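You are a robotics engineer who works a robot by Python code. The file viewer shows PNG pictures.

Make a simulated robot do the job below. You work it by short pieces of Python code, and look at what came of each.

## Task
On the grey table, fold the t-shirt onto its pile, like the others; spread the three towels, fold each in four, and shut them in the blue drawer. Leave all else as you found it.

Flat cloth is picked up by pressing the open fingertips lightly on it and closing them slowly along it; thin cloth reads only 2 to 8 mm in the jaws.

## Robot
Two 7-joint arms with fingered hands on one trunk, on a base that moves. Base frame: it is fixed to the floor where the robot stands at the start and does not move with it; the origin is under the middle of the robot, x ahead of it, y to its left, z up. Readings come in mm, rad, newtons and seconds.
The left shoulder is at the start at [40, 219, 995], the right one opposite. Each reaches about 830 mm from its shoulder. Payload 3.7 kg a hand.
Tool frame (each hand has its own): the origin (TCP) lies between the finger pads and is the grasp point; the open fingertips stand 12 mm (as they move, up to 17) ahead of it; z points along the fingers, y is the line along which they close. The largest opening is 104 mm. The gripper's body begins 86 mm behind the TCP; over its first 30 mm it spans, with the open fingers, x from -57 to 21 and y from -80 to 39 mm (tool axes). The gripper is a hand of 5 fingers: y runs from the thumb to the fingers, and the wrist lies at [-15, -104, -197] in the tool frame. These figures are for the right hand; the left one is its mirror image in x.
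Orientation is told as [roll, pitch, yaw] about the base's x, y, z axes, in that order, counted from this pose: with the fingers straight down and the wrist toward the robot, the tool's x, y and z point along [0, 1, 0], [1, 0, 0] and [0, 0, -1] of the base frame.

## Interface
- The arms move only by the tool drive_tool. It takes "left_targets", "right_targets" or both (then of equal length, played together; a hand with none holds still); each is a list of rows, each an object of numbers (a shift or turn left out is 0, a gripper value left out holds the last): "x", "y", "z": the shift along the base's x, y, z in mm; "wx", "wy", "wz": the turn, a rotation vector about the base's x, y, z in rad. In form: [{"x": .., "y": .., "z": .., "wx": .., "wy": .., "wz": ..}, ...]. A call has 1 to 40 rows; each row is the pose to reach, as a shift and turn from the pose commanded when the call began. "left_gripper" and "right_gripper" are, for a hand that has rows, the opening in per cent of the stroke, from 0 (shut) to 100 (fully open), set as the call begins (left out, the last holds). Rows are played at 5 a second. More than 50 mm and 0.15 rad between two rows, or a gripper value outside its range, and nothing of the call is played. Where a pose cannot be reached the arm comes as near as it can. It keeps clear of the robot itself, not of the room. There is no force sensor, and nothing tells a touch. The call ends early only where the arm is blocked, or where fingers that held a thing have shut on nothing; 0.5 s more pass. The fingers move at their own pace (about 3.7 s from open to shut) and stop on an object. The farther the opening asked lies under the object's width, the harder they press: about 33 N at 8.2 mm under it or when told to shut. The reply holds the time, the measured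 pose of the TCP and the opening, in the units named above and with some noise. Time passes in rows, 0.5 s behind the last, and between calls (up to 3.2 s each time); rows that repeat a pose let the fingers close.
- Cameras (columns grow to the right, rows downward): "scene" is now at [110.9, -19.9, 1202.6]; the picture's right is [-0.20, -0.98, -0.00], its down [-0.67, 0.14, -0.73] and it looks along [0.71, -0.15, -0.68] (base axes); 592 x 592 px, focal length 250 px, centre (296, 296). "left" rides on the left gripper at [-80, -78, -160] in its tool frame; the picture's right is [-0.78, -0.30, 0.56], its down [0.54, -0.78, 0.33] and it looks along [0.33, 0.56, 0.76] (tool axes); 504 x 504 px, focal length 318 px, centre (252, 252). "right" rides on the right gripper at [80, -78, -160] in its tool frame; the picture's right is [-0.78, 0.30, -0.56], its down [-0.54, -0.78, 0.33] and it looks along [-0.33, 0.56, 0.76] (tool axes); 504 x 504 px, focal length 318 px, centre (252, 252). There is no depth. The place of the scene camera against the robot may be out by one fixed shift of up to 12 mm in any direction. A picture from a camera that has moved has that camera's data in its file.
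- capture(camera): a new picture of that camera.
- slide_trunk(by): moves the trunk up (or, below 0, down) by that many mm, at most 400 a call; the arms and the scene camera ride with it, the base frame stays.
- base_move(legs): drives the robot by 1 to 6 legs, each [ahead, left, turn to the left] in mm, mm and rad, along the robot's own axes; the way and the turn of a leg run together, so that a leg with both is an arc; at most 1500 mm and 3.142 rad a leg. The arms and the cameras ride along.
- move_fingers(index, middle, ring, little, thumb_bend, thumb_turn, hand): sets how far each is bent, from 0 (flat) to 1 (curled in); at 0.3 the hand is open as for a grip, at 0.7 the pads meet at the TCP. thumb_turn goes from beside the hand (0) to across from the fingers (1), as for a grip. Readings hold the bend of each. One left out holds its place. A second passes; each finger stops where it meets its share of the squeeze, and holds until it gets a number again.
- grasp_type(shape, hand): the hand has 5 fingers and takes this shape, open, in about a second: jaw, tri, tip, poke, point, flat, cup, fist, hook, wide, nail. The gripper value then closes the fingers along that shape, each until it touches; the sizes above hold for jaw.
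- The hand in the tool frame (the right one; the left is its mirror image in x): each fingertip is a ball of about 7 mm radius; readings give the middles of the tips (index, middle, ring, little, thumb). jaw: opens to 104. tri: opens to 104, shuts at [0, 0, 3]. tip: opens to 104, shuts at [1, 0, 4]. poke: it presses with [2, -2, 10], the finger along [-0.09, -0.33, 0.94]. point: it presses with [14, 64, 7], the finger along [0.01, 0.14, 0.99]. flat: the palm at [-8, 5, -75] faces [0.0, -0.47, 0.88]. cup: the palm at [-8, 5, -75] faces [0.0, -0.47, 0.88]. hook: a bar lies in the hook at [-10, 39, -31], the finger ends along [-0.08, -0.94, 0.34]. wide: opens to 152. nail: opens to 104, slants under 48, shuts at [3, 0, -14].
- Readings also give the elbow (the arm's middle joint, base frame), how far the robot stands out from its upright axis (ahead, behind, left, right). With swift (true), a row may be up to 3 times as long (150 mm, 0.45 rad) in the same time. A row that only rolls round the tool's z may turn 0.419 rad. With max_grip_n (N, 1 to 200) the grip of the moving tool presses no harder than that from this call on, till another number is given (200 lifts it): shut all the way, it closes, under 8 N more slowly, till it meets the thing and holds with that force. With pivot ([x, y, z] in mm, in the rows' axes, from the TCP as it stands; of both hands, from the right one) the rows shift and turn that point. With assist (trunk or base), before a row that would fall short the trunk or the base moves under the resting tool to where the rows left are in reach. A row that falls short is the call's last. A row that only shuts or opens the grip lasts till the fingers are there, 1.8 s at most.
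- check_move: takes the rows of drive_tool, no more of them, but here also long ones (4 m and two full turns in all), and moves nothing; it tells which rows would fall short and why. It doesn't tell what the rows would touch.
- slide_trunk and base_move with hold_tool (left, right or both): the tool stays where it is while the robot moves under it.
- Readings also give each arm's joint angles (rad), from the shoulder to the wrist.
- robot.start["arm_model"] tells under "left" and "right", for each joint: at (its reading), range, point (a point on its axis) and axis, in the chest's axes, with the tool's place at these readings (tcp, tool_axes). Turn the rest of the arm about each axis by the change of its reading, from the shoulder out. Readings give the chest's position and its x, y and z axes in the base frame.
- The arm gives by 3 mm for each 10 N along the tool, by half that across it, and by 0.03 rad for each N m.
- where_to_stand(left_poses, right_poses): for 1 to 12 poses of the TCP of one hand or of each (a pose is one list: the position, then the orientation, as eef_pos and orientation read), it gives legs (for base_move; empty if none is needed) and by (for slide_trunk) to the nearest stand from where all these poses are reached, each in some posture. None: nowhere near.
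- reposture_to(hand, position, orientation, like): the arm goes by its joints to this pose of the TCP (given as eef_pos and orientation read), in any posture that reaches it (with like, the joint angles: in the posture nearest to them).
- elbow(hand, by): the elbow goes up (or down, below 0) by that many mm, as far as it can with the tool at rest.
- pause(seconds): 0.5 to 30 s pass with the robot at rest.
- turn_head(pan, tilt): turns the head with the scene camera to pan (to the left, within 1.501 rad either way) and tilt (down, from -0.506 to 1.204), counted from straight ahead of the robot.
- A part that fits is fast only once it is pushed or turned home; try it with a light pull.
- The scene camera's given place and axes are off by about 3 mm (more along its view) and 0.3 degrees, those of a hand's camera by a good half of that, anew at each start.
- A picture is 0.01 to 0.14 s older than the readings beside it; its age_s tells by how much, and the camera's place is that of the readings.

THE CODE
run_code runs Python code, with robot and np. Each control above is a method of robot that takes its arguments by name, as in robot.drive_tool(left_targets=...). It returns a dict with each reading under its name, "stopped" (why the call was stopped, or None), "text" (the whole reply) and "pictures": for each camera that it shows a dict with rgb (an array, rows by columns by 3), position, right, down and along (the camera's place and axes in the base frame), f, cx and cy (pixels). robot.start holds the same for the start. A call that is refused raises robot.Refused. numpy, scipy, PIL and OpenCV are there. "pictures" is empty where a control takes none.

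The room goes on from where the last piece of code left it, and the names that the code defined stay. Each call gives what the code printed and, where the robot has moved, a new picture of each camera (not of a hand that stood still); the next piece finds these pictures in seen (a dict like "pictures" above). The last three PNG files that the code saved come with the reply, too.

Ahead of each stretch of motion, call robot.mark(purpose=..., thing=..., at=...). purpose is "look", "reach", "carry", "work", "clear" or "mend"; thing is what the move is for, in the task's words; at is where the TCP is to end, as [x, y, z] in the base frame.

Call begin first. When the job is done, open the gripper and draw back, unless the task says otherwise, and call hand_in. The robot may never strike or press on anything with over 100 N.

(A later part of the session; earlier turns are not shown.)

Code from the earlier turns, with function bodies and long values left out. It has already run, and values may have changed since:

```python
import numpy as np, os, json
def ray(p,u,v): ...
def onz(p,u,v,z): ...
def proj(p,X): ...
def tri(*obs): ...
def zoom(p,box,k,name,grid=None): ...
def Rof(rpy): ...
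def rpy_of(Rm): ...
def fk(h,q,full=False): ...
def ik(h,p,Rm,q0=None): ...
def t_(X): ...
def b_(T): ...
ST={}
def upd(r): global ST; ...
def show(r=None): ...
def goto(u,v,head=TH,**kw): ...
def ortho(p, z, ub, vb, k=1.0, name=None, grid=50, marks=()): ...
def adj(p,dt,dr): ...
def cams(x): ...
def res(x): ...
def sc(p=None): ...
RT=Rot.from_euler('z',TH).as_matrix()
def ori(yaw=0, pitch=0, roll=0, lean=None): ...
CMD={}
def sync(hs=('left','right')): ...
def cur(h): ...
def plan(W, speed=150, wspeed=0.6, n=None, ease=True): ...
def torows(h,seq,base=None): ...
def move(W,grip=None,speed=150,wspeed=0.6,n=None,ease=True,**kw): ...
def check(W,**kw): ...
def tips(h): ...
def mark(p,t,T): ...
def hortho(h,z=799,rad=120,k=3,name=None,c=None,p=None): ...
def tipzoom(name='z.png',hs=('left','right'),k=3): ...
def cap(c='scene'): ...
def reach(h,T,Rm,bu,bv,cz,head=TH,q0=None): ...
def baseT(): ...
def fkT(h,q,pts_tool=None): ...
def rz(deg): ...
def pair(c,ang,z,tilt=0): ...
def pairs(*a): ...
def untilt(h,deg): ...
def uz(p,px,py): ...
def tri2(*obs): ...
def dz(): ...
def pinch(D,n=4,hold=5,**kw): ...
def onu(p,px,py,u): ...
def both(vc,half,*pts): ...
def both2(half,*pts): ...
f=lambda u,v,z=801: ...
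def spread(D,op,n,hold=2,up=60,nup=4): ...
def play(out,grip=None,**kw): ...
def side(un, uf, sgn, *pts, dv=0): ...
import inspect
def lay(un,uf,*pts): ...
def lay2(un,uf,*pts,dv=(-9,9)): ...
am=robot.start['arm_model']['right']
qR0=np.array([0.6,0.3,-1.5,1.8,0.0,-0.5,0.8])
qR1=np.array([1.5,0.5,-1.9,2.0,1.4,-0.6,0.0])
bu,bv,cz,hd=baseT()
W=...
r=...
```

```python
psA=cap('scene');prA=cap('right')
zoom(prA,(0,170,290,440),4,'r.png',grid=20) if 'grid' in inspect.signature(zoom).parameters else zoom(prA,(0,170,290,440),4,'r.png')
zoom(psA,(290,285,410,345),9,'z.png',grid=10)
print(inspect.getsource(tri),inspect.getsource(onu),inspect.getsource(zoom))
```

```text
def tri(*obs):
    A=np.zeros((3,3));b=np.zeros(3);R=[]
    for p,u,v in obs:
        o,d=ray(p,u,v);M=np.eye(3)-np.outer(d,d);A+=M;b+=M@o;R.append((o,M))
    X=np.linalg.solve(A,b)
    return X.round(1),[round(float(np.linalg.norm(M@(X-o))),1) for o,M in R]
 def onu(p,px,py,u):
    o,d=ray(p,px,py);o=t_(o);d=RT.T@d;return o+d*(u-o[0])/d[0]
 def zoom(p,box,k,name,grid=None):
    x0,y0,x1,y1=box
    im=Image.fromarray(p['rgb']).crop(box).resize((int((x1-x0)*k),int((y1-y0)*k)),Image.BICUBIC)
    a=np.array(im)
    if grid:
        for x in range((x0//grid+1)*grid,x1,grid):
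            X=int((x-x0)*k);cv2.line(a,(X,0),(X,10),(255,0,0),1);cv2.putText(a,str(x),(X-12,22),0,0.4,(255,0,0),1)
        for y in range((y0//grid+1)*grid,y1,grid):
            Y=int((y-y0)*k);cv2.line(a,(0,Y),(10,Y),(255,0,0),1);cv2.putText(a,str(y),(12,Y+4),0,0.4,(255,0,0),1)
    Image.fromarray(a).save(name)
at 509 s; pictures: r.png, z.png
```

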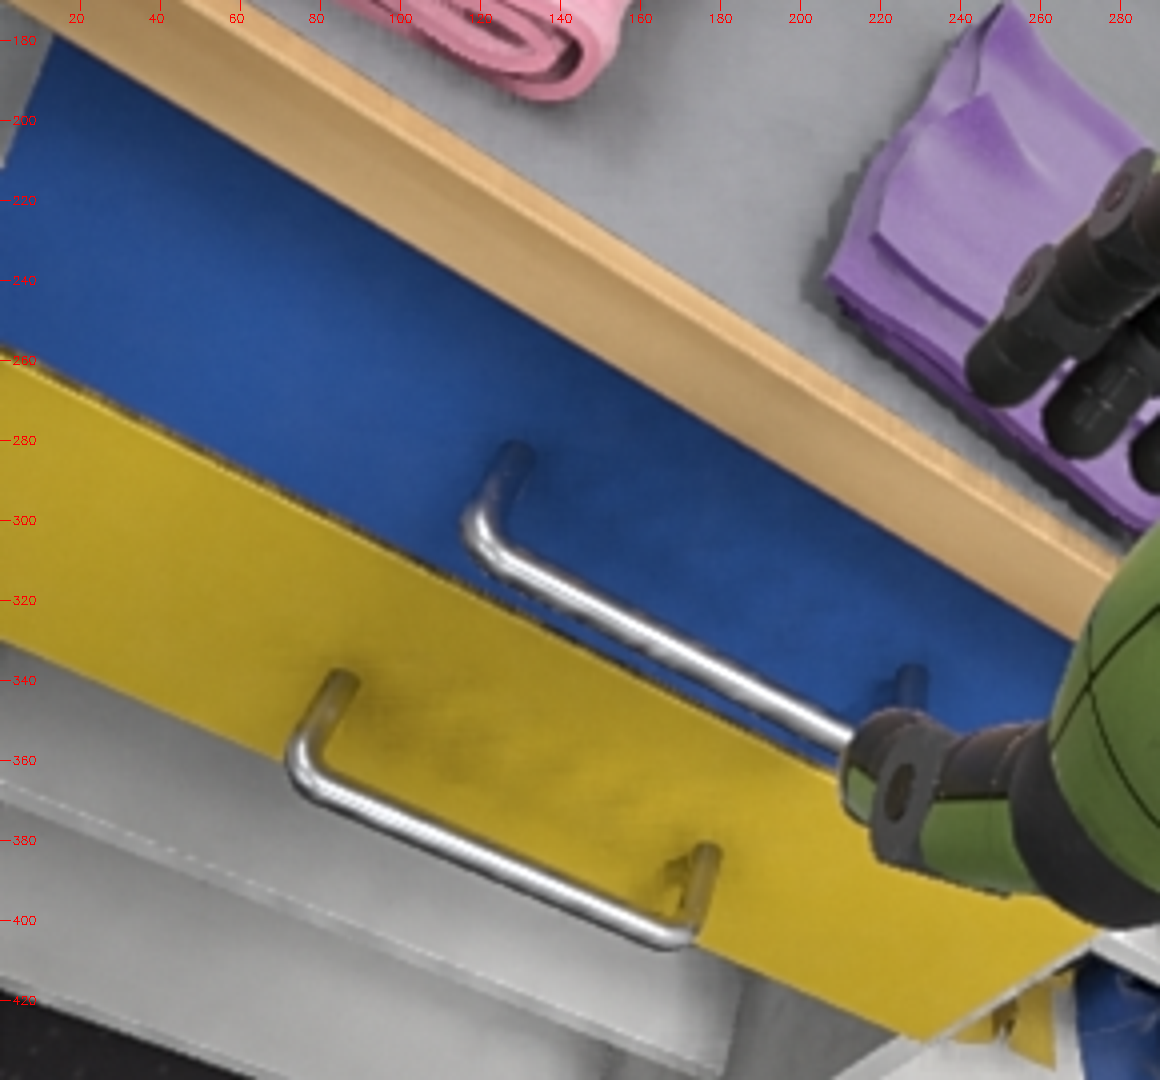

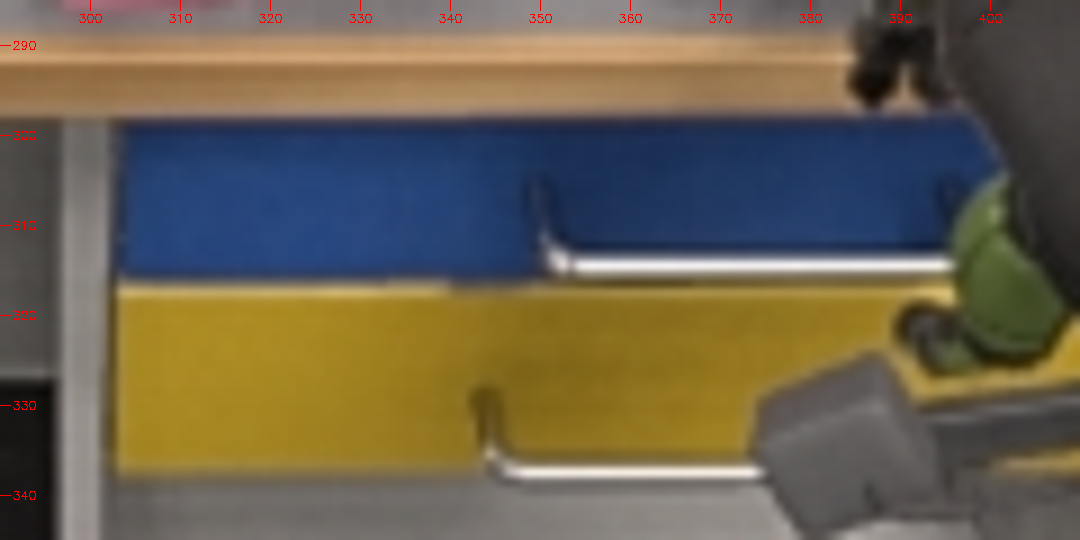

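```python
for nm,a,b in [('Lfoot',(349.6,305),(129.5,283)),('Rfoot',(395,305.3),(228,339)),('corner',(351.7,313.7),(121,305)),('Yfoot',(344,328.5),(86,340)),('blueLB',(303,316.5),None)]:
    if b is None: print(nm,onu(psA,*a,12));continue
    X,e=tri((psA,*a),(prA,*b));print(nm,t_(X).round(1),e)
for u in (-40,-30,-20): print(u,onu(prA,130,313.5,u).round(1),onu(prA,210,353,u).round(1),onu(psA,370,314.7,u).round(1))
W={'right':[([-150,-180,790],ori(0,-48)),([-105,-185,722],ori(0,-65))]}
r=check(W,speed=130,wspeed=0.5)
```

```text
Lfoot [  13.  -126.   698.1] [1.6, 1.6]
Rfoot [ -12.7 -260.2  724.2] [0.8, 0.8]
corner [ -13.5 -130.7  686.6] [2.1, 2.1]
Yfoot [  21.4 -128.9  548.5] [1.6, 1.6]
blueLB [ 12.          26.97099005 635.83938022]
-40 [ -40.  -140.7  714.5] [ -40.  -242.7  717.7] [ -40. -178.  713.]
-30 [ -30.  -142.7  702.9] [ -30.  -248.9  706.2] [ -30.  -183.   699.6]
-20 [ -20.  -144.7  691.3] [ -20.  -255.2  694.8] [ -20.  -187.9  686.3]
8 every row is in reach
right fingertips at the last pose, as now bent (base frame): [[648.0, -173.0, 751.0], [647.0, -190.0, 751.0], [642.0, -205.0, 752.0], [631.0, -221.0, 759.0], [619.0, -177.0, 690.0]]
at 509 s; pictures: scene
```

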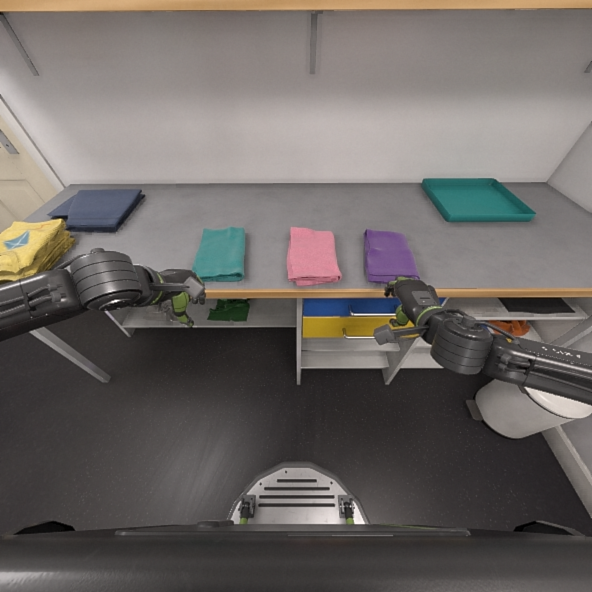

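```python
W={'right':[([-150,-182,790],ori(0,-48)),([-110,-190,722],ori(0,-65))]}
r=move(W,speed=130,wspeed=0.5);show()
prB=cap('right');zoom(prB,(0,120,330,420),3.5,'r.png',grid=20)
```

```text
right at [-110.6 -191.2  722.6] err [-0.6 -1.2  0.6] werr [-0.    -0.002  0.   ] open 50.3 rows 8
["right joints allow a turn about the tool's z of: [3.316, -1.745]"]
t 511.8 stopped None base [140.7, 96.4, -0.08] chest z 1146.5
left T [-170.8  269.1  904.9] rpy [-0.002, 0.0, -0.168] open 43.0 jaw q [1.236, 1.127, -1.354, 2.253, 0.836, -1.267, 1.105] elb [-422.  547. 1100.]
right T [-110.6 -191.2  722.6] rpy [0.0, -1.136, -0.077] open 50.3 jaw q [0.456, 0.728, -1.497, 1.374, -1.438, -1.306, 2.475] elb [-461. -365.  923.]
at 512 s; pictures: scene, right, r.png
```

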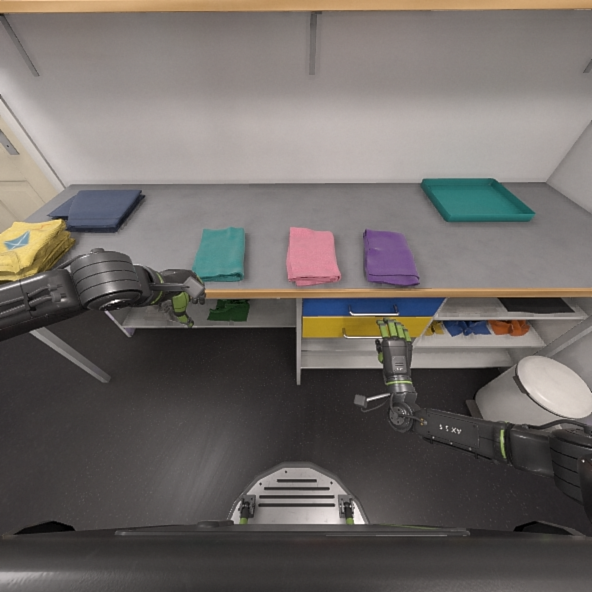

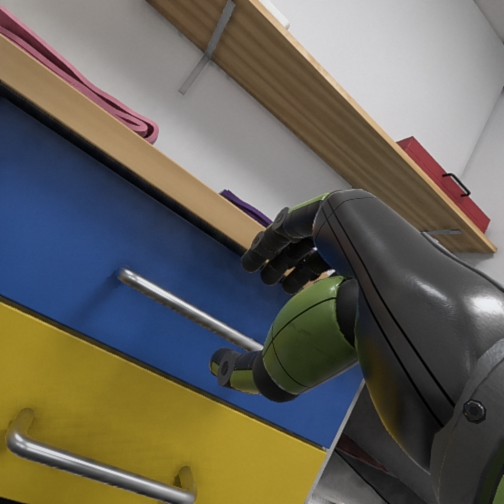

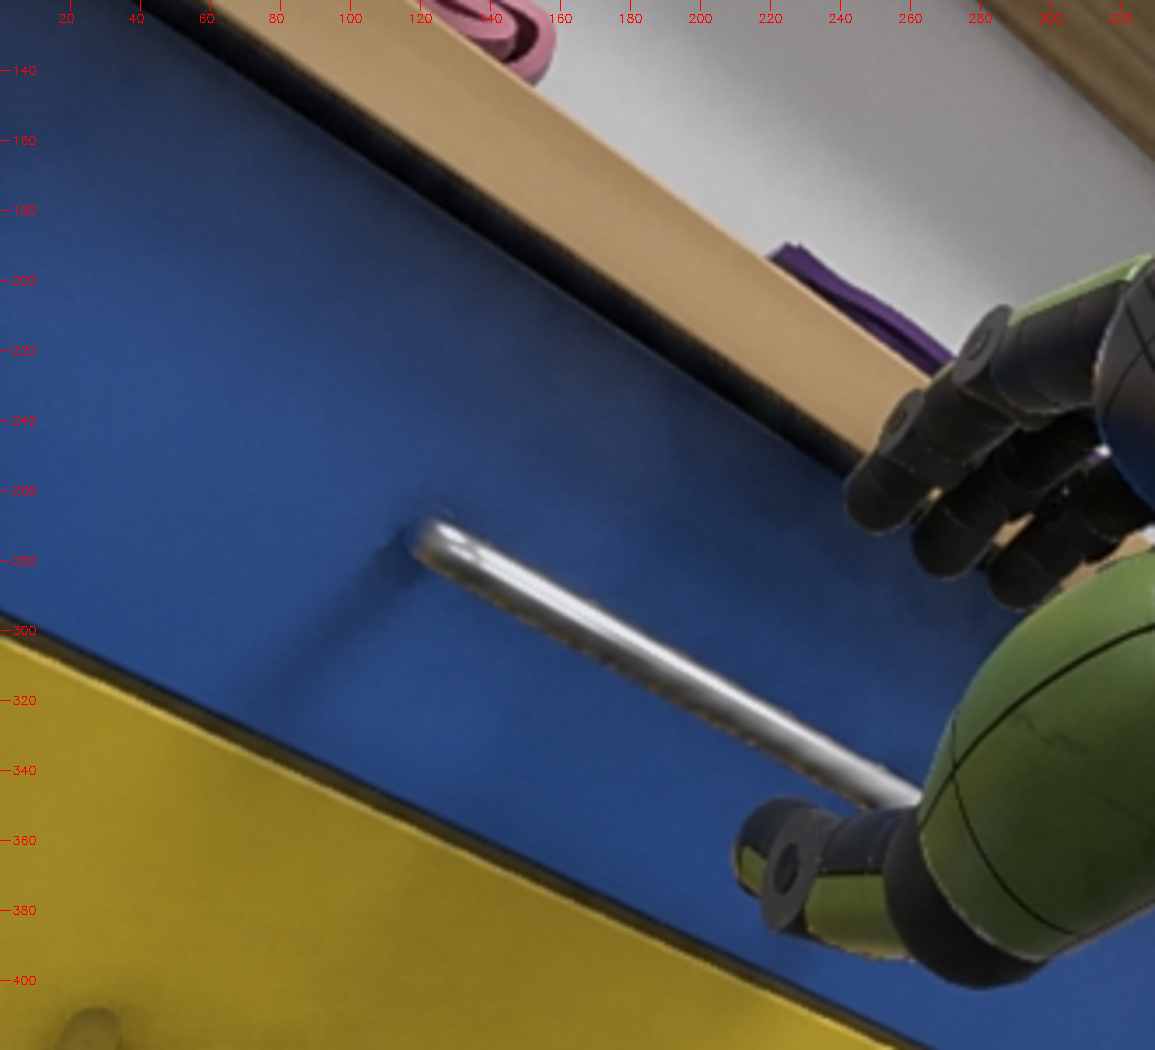

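```python
def uz(p,x,y):
    o,d=ray(p,x,y);o=t_(o);d=RT.T@d;return o[[0,2]],d[[0,2]]
def line_uz(*obs):
    A=np.zeros((2,2));b=np.zeros(2)
    for p,x,y in obs:
        o,d=uz(p,x,y);d=d/np.linalg.norm(d);M=np.eye(2)-np.outer(d,d);A+=M;b+=M@o
    return np.linalg.solve(A,b).round(1)
print('bar',line_uz((prA,130,313.5),(prB,140,283)),line_uz((prA,210,353),(prB,240,339)))
print('blue bottom edge',line_uz((prA,60,289),(prB,0,294)),line_uz((prA,160,337.5),(prB,200,391.5)))
print('table lower edge',line_uz((prA,100,229.5),(prB,100,148.5)),line_uz((prA,200,290),(prB,200,220)))
print('Lfoot',t_(tri((prA,129.5,283),(prB,123,272))[0]),'Yfoot',t_(tri((prA,86,340),(prB,28,413))[0]))
for u in (5,12,20): print('blue top',onu(prB,100,160,u).round(1),onu(prB,200,228,u).round(1),'Rfoot',onu(prA,228,339,u).round(1))
psB=cap('scene');zoom(psB,(290,285,460,345),6.5,'z.png',grid=10)
```

```text
bar [-28.2 700.8] [-25.2 700.7]
blue bottom edge [  7.7 640.5] [ 14.9 635.8]
table lower edge [-16.7 772.6] [-15.7 770.8]
Lfoot [  14.06429092 -126.39262526  698.9       ] Yfoot [   9.86135089 -126.51629839  568.4       ]
blue top [  5.  -60.4 768.9] [   5.  -160.3  768.5] Rfoot [   5.  -272.4  706. ]
blue top [ 12.  -59.2 770. ] [  12.  -161.5  769.7] Rfoot [  12.  -276.8  698.9]
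blue top [ 20.  -57.8 771.4] [  20.  -162.8  771. ] Rfoot [  20.  -281.9  690.9]
at 512 s; pictures: z.png
```

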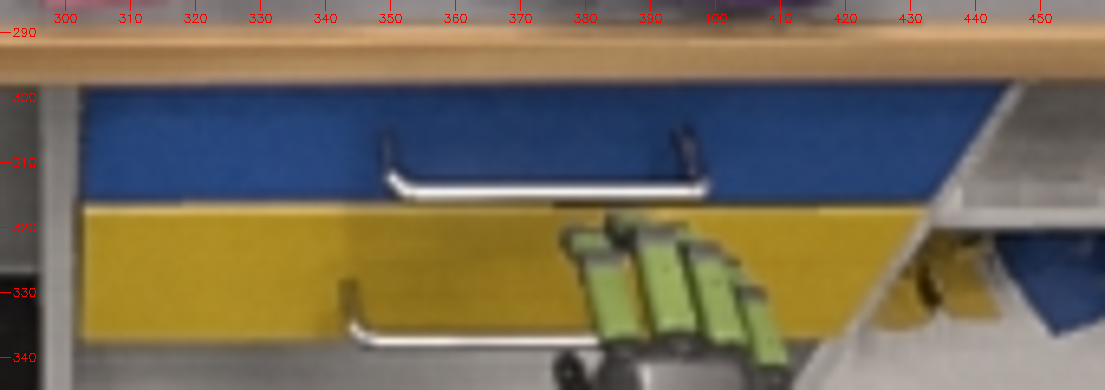

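```python
Rh=ori(0,-72)
W={'right':[([-50,-186,702],Rh),([-17,-186,693.5],Rh)]}
r=check({'right':W['right']+[([-270,-186,693.5],Rh)]},speed=100)
if 'every row' in r['text']:
    r=move(W,grip={'right':42},speed=[100,60])
    print(tips('right').round(0))
    p,Q=CMD['right']
    r=play({'right':[(p,Q)]*7},grip={'right':0})
    print(tips('right').round(0))
    mark('work','blue drawer',[-250,-186,693])
    r=move({'right':[([-77,-186,693.5],Rh)]},speed=50)
    print(tips('right').round(0),ST['right_fingertips'])
```

```text
18 every row is in reach
right fingertips at the last pose, as now bent (base frame): [[480.0, -161.0, 724.0], [479.0, -178.0, 724.0], [474.0, -193.0, 725.0], [462.0, -209.0, 731.0], [458.0, -165.0, 661.0]]
right at [ -17.3 -186.2  693.9] err [-0.3 -0.2  0.4] werr [-0.002  0.004  0.005] open 42.1 rows 7
["right joints allow a turn about the tool's z of: [0.349, -4.887]"]
[[  -5. -180.  720.]
 [  -4. -198.  720.]
 [  -8. -213.  721.]
 [ -19. -229.  728.]
 [ -23. -186.  665.]]
right at [ -14.2 -187.3  695.5] err [ 2.8 -1.3  2. ] werr [-0.005 -0.002  0.007] open 0.0 rows 7
["right joints allow a turn about the tool's z of: [0.349, -4.887]"]
[[ -10. -181.  697.]
 [ -14. -200.  694.]
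 [ -12. -215.  697.]
 [ -22. -230.  708.]
 [ -14. -188.  689.]]
right at [ -71.9 -187.1  696.1] err [ 5.1 -1.1  2.6] werr [-0.002 -0.001  0.007] open 0.0 rows 6
["right joints allow a turn about the tool's z of: [0.698, -1.92]"]
[[ -66. -181.  699.]
 [ -71. -197.  695.]
 [ -71. -216.  697.]
 [ -81. -228.  708.]
 [ -72. -187.  689.]] [[6.4, 4.5, 4.4], [-9.9, -0.4, 1.4], [-28.7, 1.0, 0.3], [-41.3, 8.2, -12.4], [0.3, -7.2, 2.3]]
at 518 s; pictures: scene, right
```

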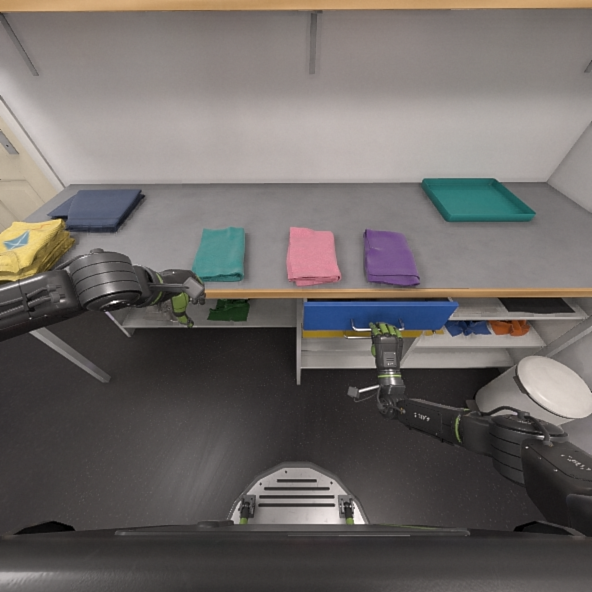

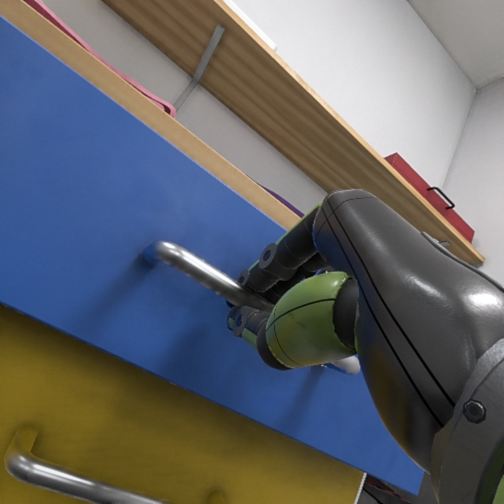

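```python
r=move({'right':[([-250,-187,695],Rh)]},speed=85)
print(ST['right_fingertips']);show()
psC=cap('scene');zoom(psC,(280,270,520,420),5,'z.png',grid=10)
```

```text
right at [-244.2 -186.9  697.1] err [5.8 0.1 2.1] werr [-0.001 -0.001  0.009] open 0.0 rows 11
["right joints allow a turn about the tool's z of: [0.873, -1.92]"]
[[6.4, 4.5, 4.4], [-9.9, -0.4, 1.4], [-28.7, 1.0, 0.3], [-41.3, 8.2, -12.4], [1.1, -6.9, 2.1]]
t 520.5 stopped None base [140.7, 96.4, -0.078] chest z 1146.8
left T [-170.8  269.5  904.7] rpy [-0.002, 0.0, -0.168] open 43.0 jaw q [1.234, 1.129, -1.354, 2.255, 0.834, -1.267, 1.107] elb [-423.  548. 1101.]
right T [-244.2 -186.9  697.1] rpy [-0.002, -1.258, -0.066] open 0.0 jaw q [0.23, 0.717, -1.597, 1.353, -1.637, -1.674, 2.505] elb [-516. -362.  902.]
at 521 s; pictures: scene, right, z.png
```

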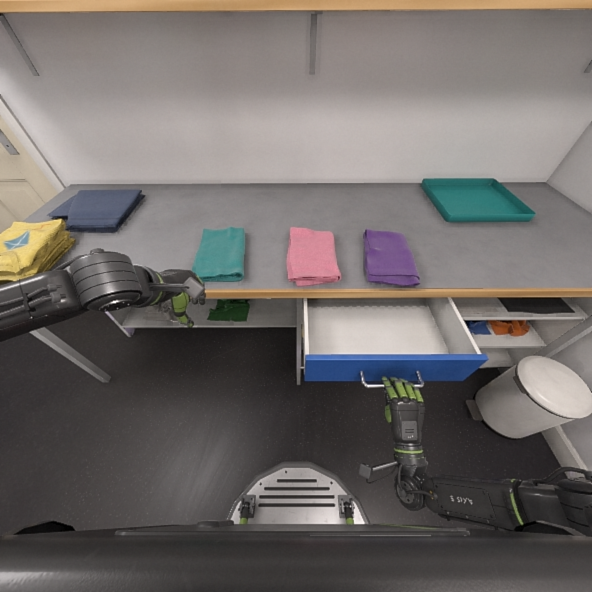

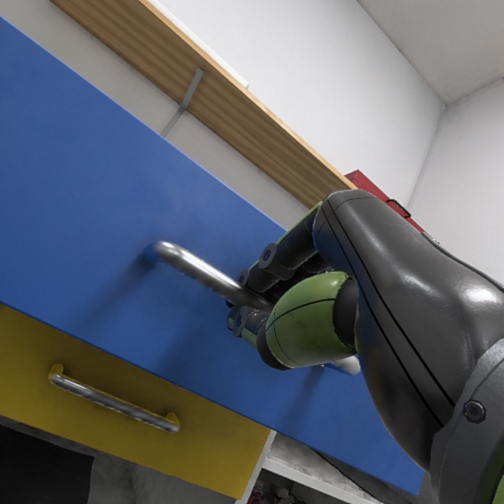

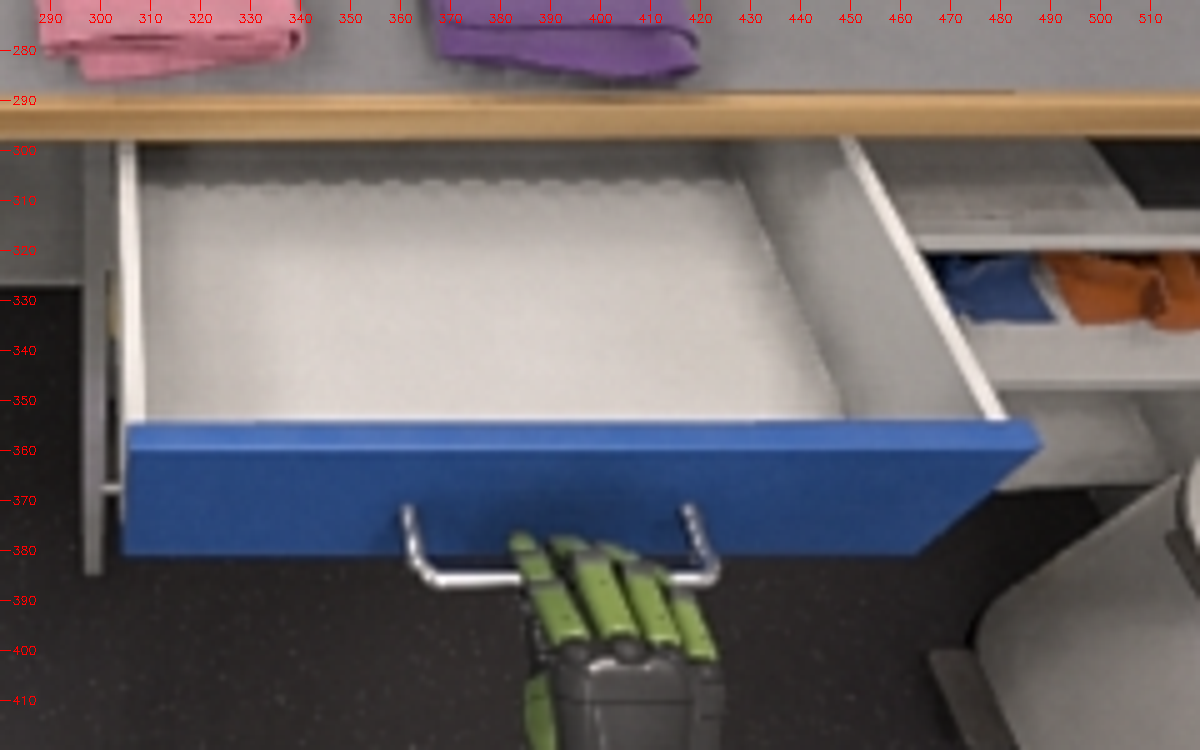

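```python
for nm,xy,z in [('front top outer L',(305.7,359.7),770),('front top outer R',(488.5,359.7),770),('front top inner L',(306,354.5),770),('front top inner R',(486,354.3),770),('front bottom L',(304.5,380.7),638),('front bottom R',(463.5,380.7),638)]:
    print(nm,t_(onz(psC,*xy,z)).round(0))
for z in (770,760,750,740):
    print(z,'Lwall in',t_(onz(psC,308.7,352,z)).round(0),t_(onz(psC,307,300,z)).round(0),'Rwall in',t_(onz(psC,477,353,z)).round(0),t_(onz(psC,448,299,z)).round(0),'Rwall out',t_(onz(psC,481,353,z)).round(0))
for z in (680,665,655,645):
    print(z,'floor R',t_(onz(psC,448.5,352,z)).round(0),t_(onz(psC,428.5,307,z)).round(0),'shadow',t_(onz(psC,370,306.5,z)).round(0))
```

```text
front top outer L [-219.   28.  770.]
front top outer R [-222. -420.  770.]
front top inner L [-205.   27.  770.]
front top inner R [-208. -421.  770.]
front bottom L [-217.   28.  638.]
front bottom R [-221. -426.  638.]
770 Lwall in [-198.   20.  770.] [-27.  18. 770.] Rwall in [-204. -400.  770.] [ -27. -400.  770.] Rwall out [-204. -410.  770.]
760 Lwall in [-192.   19.  760.] [-18.  17. 760.] Rwall in [-199. -408.  760.] [ -18. -408.  760.] Rwall out [-199. -419.  760.]
750 Lwall in [-187.   18.  750.] [-10.  17. 750.] Rwall in [-193. -416.  750.] [ -10. -416.  750.] Rwall out [-194. -427.  750.]
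740 Lwall in [-181.   18.  740.] [ -1.  16. 740.] Rwall in [-188. -425.  740.] [  -1. -424.  740.] Rwall out [-188. -435.  740.]
680 floor R [-152. -392.  680.] [  15. -393.  680.] shadow [  19. -198.  680.]
665 floor R [-144. -402.  665.] [  27. -403.  665.] shadow [  31. -204.  665.]
655 floor R [-139. -408.  655.] [  35. -410.  655.] shadow [  39. -207.  655.]
645 floor R [-133. -415.  645.] [  43. -417.  645.] shadow [  47. -211.  645.]
at 521 s; pictures: none, as the robot has not moved
```

```python
W1={'right':[([-286,-187,696],Rh),([-280,-187,696],Rh)]}
W2={'right':[([-280,-187,695.5],Rh),([-322,-190,708],ori(0,-66)),([-325,-200,790],ori(0,-45)),([-230,-170,885],ori(0,-20))]}
r=check({'right':W1['right']+W2['right']},speed=100)
if 'every row' in r['text']:
    r=move(W1,speed=[70,20])
    mark('clear','blue drawer',[-230,-170,885])
    p,Q=CMD['right'];r=play({'right':[(p,Q)]*6},grip={'right':45})
    print(ST['right_opening'])
    if ST['right_opening']>25:
        r=move({'right':W2['right'][1:]},speed=[80,150,170],wspeed=0.6)
show()
psC=cap('scene');ortho(psC,803,(-320,330),(-480,430),1.3,'o.png',50)
```

```text
16 right hand would fall short: row 12, 13, 14, 15, 16 (row 12: joint 4 at its end (1 is at the shoulder); short by 22.0 mm and 0.07 rad; the last pose is in reach with the trunk moved by 50.0 mm; with assist the robot looks for a place from which the rows are in reach)
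right fingertips at the last pose, as now bent (base frame): [[513.0, -147.0, 882.0], [506.0, -163.0, 883.0], [506.0, -181.0, 886.0], [508.0, -195.0, 900.0], [501.0, -151.0, 881.0]]
t 520.5 stopped None base [140.7, 96.4, -0.078] chest z 1146.8
left T [-170.8  269.5  904.7] rpy [-0.002, 0.0, -0.168] open 43.0 jaw q [1.234, 1.129, -1.354, 2.255, 0.834, -1.267, 1.107] elb [-423.  548. 1101.]
right T [-244.2 -186.9  697.1] rpy [-0.002, -1.258, -0.066] open 0.0 jaw q [0.23, 0.717, -1.597, 1.353, -1.637, -1.674, 2.505] elb [-516. -362.  902.]
at 521 s; pictures: scene, o.png
```

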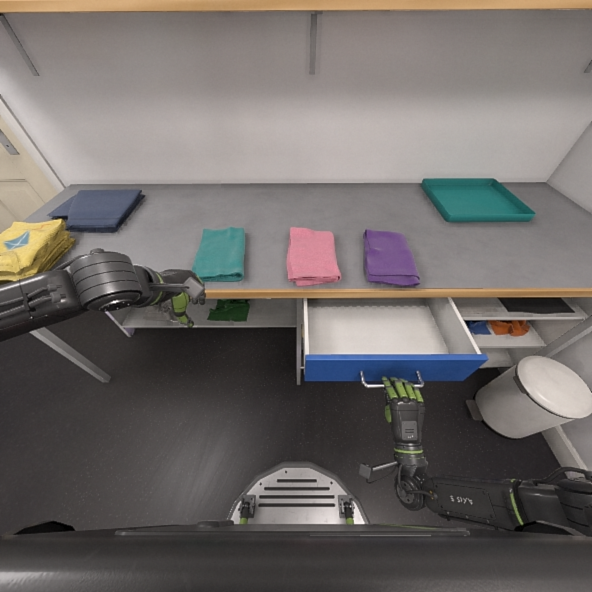

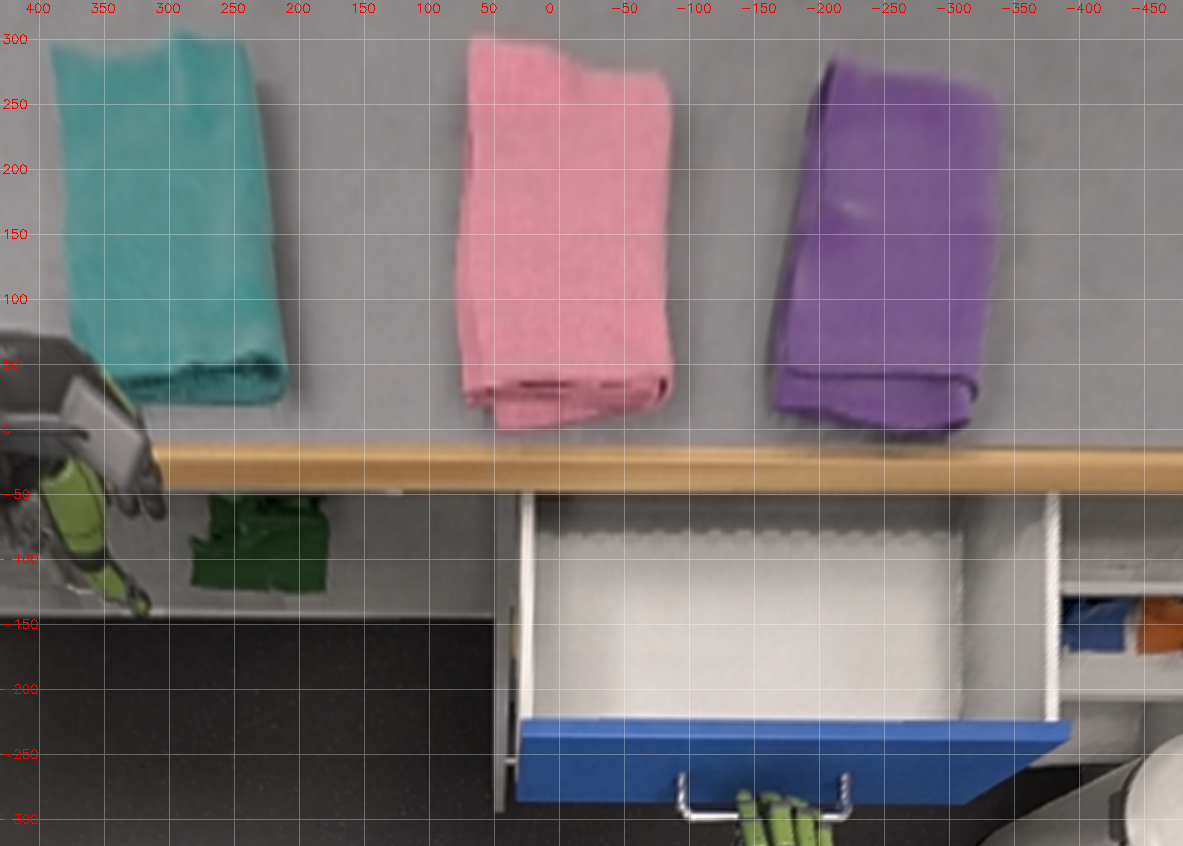

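```python
for pts in ([([-322,-190,708],ori(0,-66)),([-315,-215,750],ori(0,-32)),([-275,-205,808],ori(0,-2)),([-130,-150,875],ori(0,3))],
            [([-322,-190,708],ori(0,-66)),([-318,-260,750],ori(0,-35)),([-275,-270,808],ori(0,-5)),([-130,-170,875],ori(0,3))]):
    r=check({'right':W1['right']+pts},speed=120)
    if 'every row' in r['text']: up_pts=pts;break
```

```text
20 every row is in reach
right fingertips at the last pose, as now bent (base frame): [[612.0, -135.0, 870.0], [606.0, -151.0, 874.0], [607.0, -169.0, 875.0], [614.0, -183.0, 887.0], [601.0, -139.0, 874.0]]
at 521 s; pictures: scene
```

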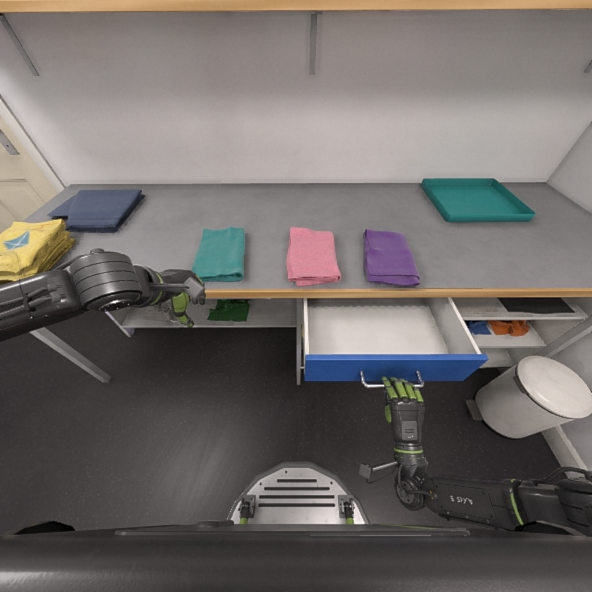

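```python
mark('work','blue drawer',[-282,-187,696])
r=move(W1,speed=[70,20])
mark('clear','blue drawer',[-130,-150,875])
p,Q=CMD['right'];r=play({'right':[(p,Q)]*6},grip={'right':44})
print(ST['right_opening'])
if ST['right_opening']>25:
    r=move({'right':[([-323,-190,708],ori(0,-66)),([-319,-215,755],ori(0,-32)),([-281,-205,812],ori(0,-2)),([-130,-150,875],ori(0,3))]},speed=[80,150,170,220],wspeed=0.65)
show()
psC=cap('scene');zoom(psC,(280,270,520,420),5,'z.png',grid=10)
```

```text
right at [-278.7 -186.8  697. ] err [1.3 0.2 1. ] werr [-0.001  0.001  0.009] open 0.0 rows 5
["right joints allow a turn about the tool's z of: [0.873, -2.094]"]
right at [-281.  -188.9  696.9] err [-1.  -1.9  0.9] werr [ 0.002 -0.     0.002] open 45.1 rows 6
["right joints allow a turn about the tool's z of: [0.873, -2.094]"]
45.1
right at [-130.7 -151.2  876.1] err [-0.7 -1.2  1.1] werr [ 0.002  0.001 -0.   ] open 45.1 rows 17
["right joints allow a turn about the tool's z of: [2.094, -3.665]"]
t 528.3 stopped None base [140.7, 96.4, -0.08] chest z 1146.1
left T [-171.6  268.8  905.2] rpy [-0.002, 0.0, -0.168] open 43.0 jaw q [1.236, 1.129, -1.354, 2.257, 0.836, -1.269, 1.107] elb [-422.  548. 1100.]
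right T [-130.7 -151.2  876.1] rpy [0.002, 0.053, -0.077] open 45.1 jaw q [1.082, 0.923, -1.206, 2.047, 0.78, -1.375, 1.079] elb [-388. -411. 1056.]
at 528 s; pictures: scene, right, z.png
```

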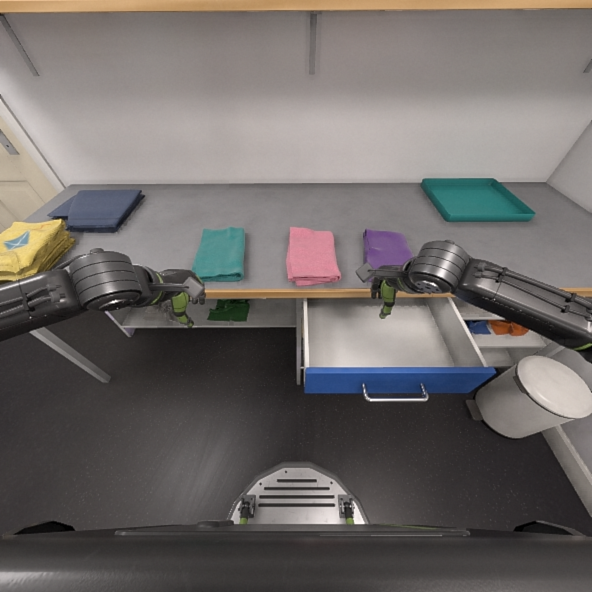

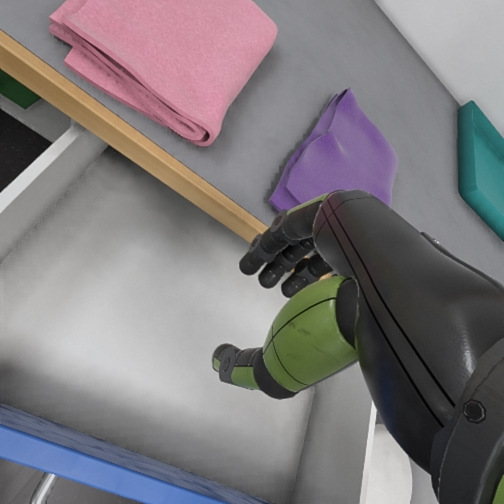

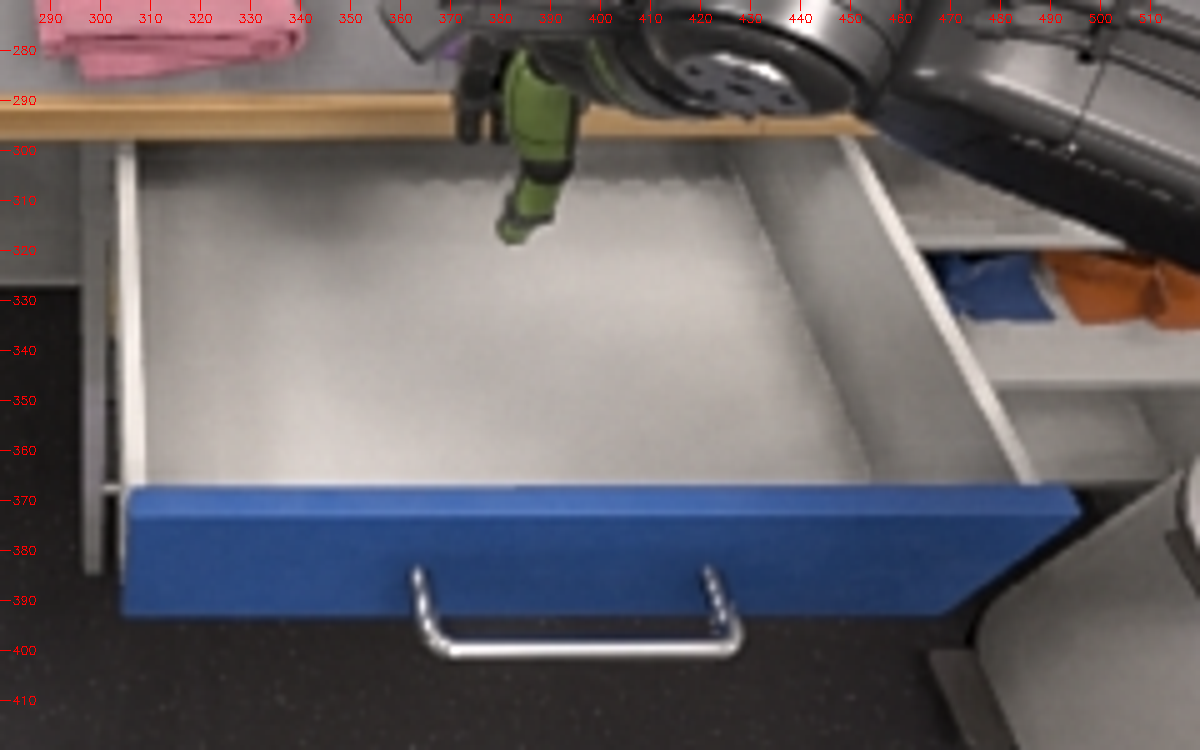

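```python
prC=cap('right')
def line_vz(*obs):
    A=np.zeros((2,2));b=np.zeros(2)
    for p,x,y in obs:
        o,d=ray(p,x,y);o=t_(o)[[1,2]];d=(RT.T@d)[[1,2]];d=d/np.linalg.norm(d);M=np.eye(2)-np.outer(d,d);A+=M;b+=M@o
    return np.linalg.solve(A,b).round(1)
zoom(prC,(250,370,420,504),5,'r.png',grid=10);zoom(prC,(0,100,170,290),5,'l.png',grid=10)
print('floor/right wall',line_vz((psC,448.5,352),(prC,305,460)),'wall top',line_vz((psC,477,353),(prC,366,450)))
print('front inner top',t_(onz(psC,400,367.3,770)),t_(onz(psC,400,373,770)),'bar',t_(onz(psC,400,399.7,700)))
for b,T,pt in (((-430,150),[275,305,814],9),((-430,150),[270,-8,814],9),((-466,-130),[255,-270,814],9),((-466,-60),[255,-270,814],9)):
    h='left' if T[1]>200 else 'right'
    print(b,T,reach(h,T,ori(0,pt),b[0],b[1],1146,q0=np.array([1.4,0.2,-1.7,0.7,1.3,-0.8,0.5])))
```

```text
floor/right wall [-368.4  714.6] wall top [-402.6  767.5]
front inner top [-241.09841343 -198.26141887  770.        ] [-255.37692467 -194.24450696  770.        ] bar [-293.23223204 -205.21752052  700.        ]
(-430, 150) [275, 305, 814] (array([ 1.38,  0.11, -1.63,  0.39,  1.4 , -0.9 ,  0.37]), np.float64(0.0))
(-430, 150) [270, -8, 814] (array([ 1.39,  0.16, -1.66,  0.5 ,  1.38, -0.9 ,  0.43]), np.float64(0.0))
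(-466, -130) [255, -270, 814] (array([ 1.37, -0.04, -1.61,  0.13,  1.47, -0.87,  0.22]), np.float64(9.8))
(-466, -60) [255, -270, 814] (array([ 1.37,  0.07, -1.61,  0.13,  1.56, -0.87,  0.08]), np.float64(7.1))
at 528 s; pictures: r.png, l.png
```

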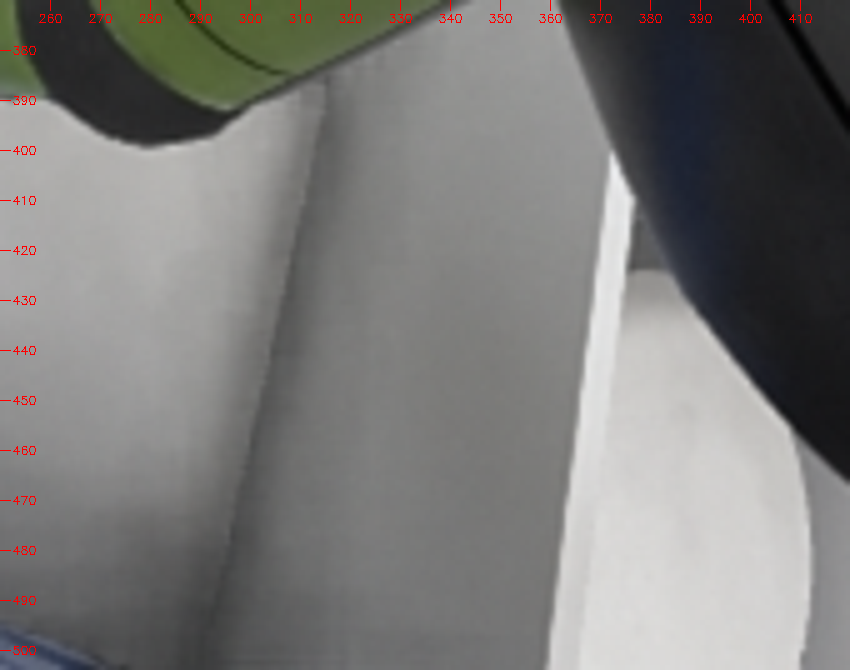

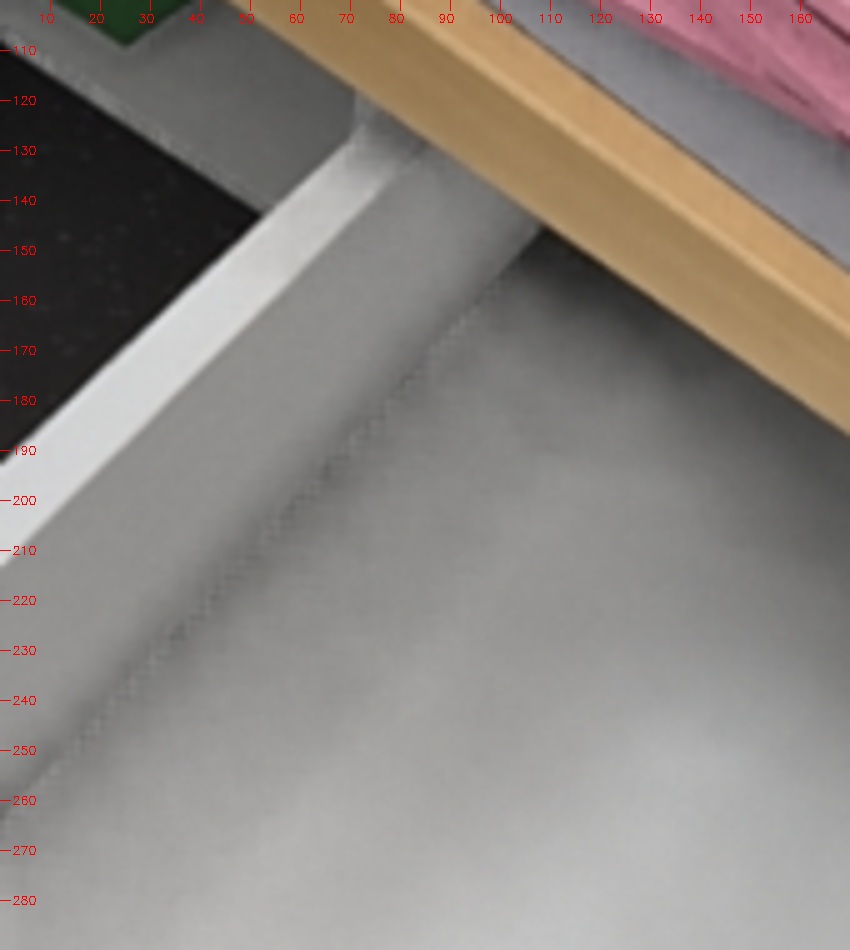

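```python
def onv(p,px,py,v):
    o,d=ray(p,px,py);o=t_(o);d=RT.T@d;return (o+d*(v-o[1])/d[1]).round(0)
print('Lwall top',line_vz((psC,308.7,352),(prC,40,173)),'L floor',onv(prC,50,213,17),onv(prC,10,256,17),'R floor',onv(prC,300.5,460,-405),onv(psC,448.5,352,-405))
mark('reach','pink towel',[262,-8,814])
bu,bv,cz,hd=baseT()
W={'left':[([bu+670,bv+158,872],ori(0,8))],'right':[([bu+670,bv-158,872],ori(0,8))]}
r=check(W,speed=220)
if 'every row' in r['text']:
    r=move(W,grip={'left':43,'right':43},speed=220)
    r=goto(-428,150);sync()
show();print(baseT())
ps=cap('scene');ortho(ps,808,(-30,330),(-130,430),2,'o.png',20)
hortho('left',808,110,4,'l.png',p=cap('left'));hortho('right',808,110,4,'r.png',p=cap('right'))
```

```text
Lwall top [ 17.4 741.1] L floor [-41.  17. 614.] [-109.   17.  620.] R floor [-181. -405.  666.] [-142. -405.  660.]
6 every row is in reach
left fingertips at the last pose, as now bent (base frame): [[848.0, 194.0, 865.0], [850.0, 210.0, 865.0], [852.0, 226.0, 869.0], [857.0, 242.0, 880.0], [790.0, 204.0, 874.0]]
right fingertips at the last pose, as now bent (base frame): [[825.0, -110.0, 864.0], [824.0, -127.0, 864.0], [824.0, -144.0, 867.0], [826.0, -159.0, 880.0], [765.0, -111.0, 874.0]]
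left at [ 54.5 205.5 872.6] err [-0.6 -1.7  0.6] werr [0.002 0.    0.002] open 42.8 rows 6
right at [  54.9 -109.8  872.4] err [-0.2 -1.   0.4] werr [ 0.    -0.004  0.002] open 44.0 rows 6
["left joints allow a turn about the tool's z of: [0.873, -1.047]", "right joints allow a turn about the tool's z of: [1.047, -0.873]"]
t 533.0 stopped None base [340.0, 181.9, -0.081] chest z 1145.4
left T [241.2 309.  872.5] rpy [0.002, 0.14, -0.073] open 42.8 jaw q [1.36, 0.4, -1.361, 1.037, 1.026, -1.171, 0.682] elb [ -89.  476. 1087.]
right T [241.9  -6.3 872.4] rpy [0.0, 0.136, -0.072] open 44.0 jaw q [1.288, 0.38, -1.204, 1.03, 0.922, -1.223, 0.62] elb [ -92. -168. 1069.]
(np.float64(-422.7776189561158), np.float64(149.82221100289945), 1145.4, -0.081)
at 533 s; pictures: scene, right, left, o.png, l.png, r.png
```

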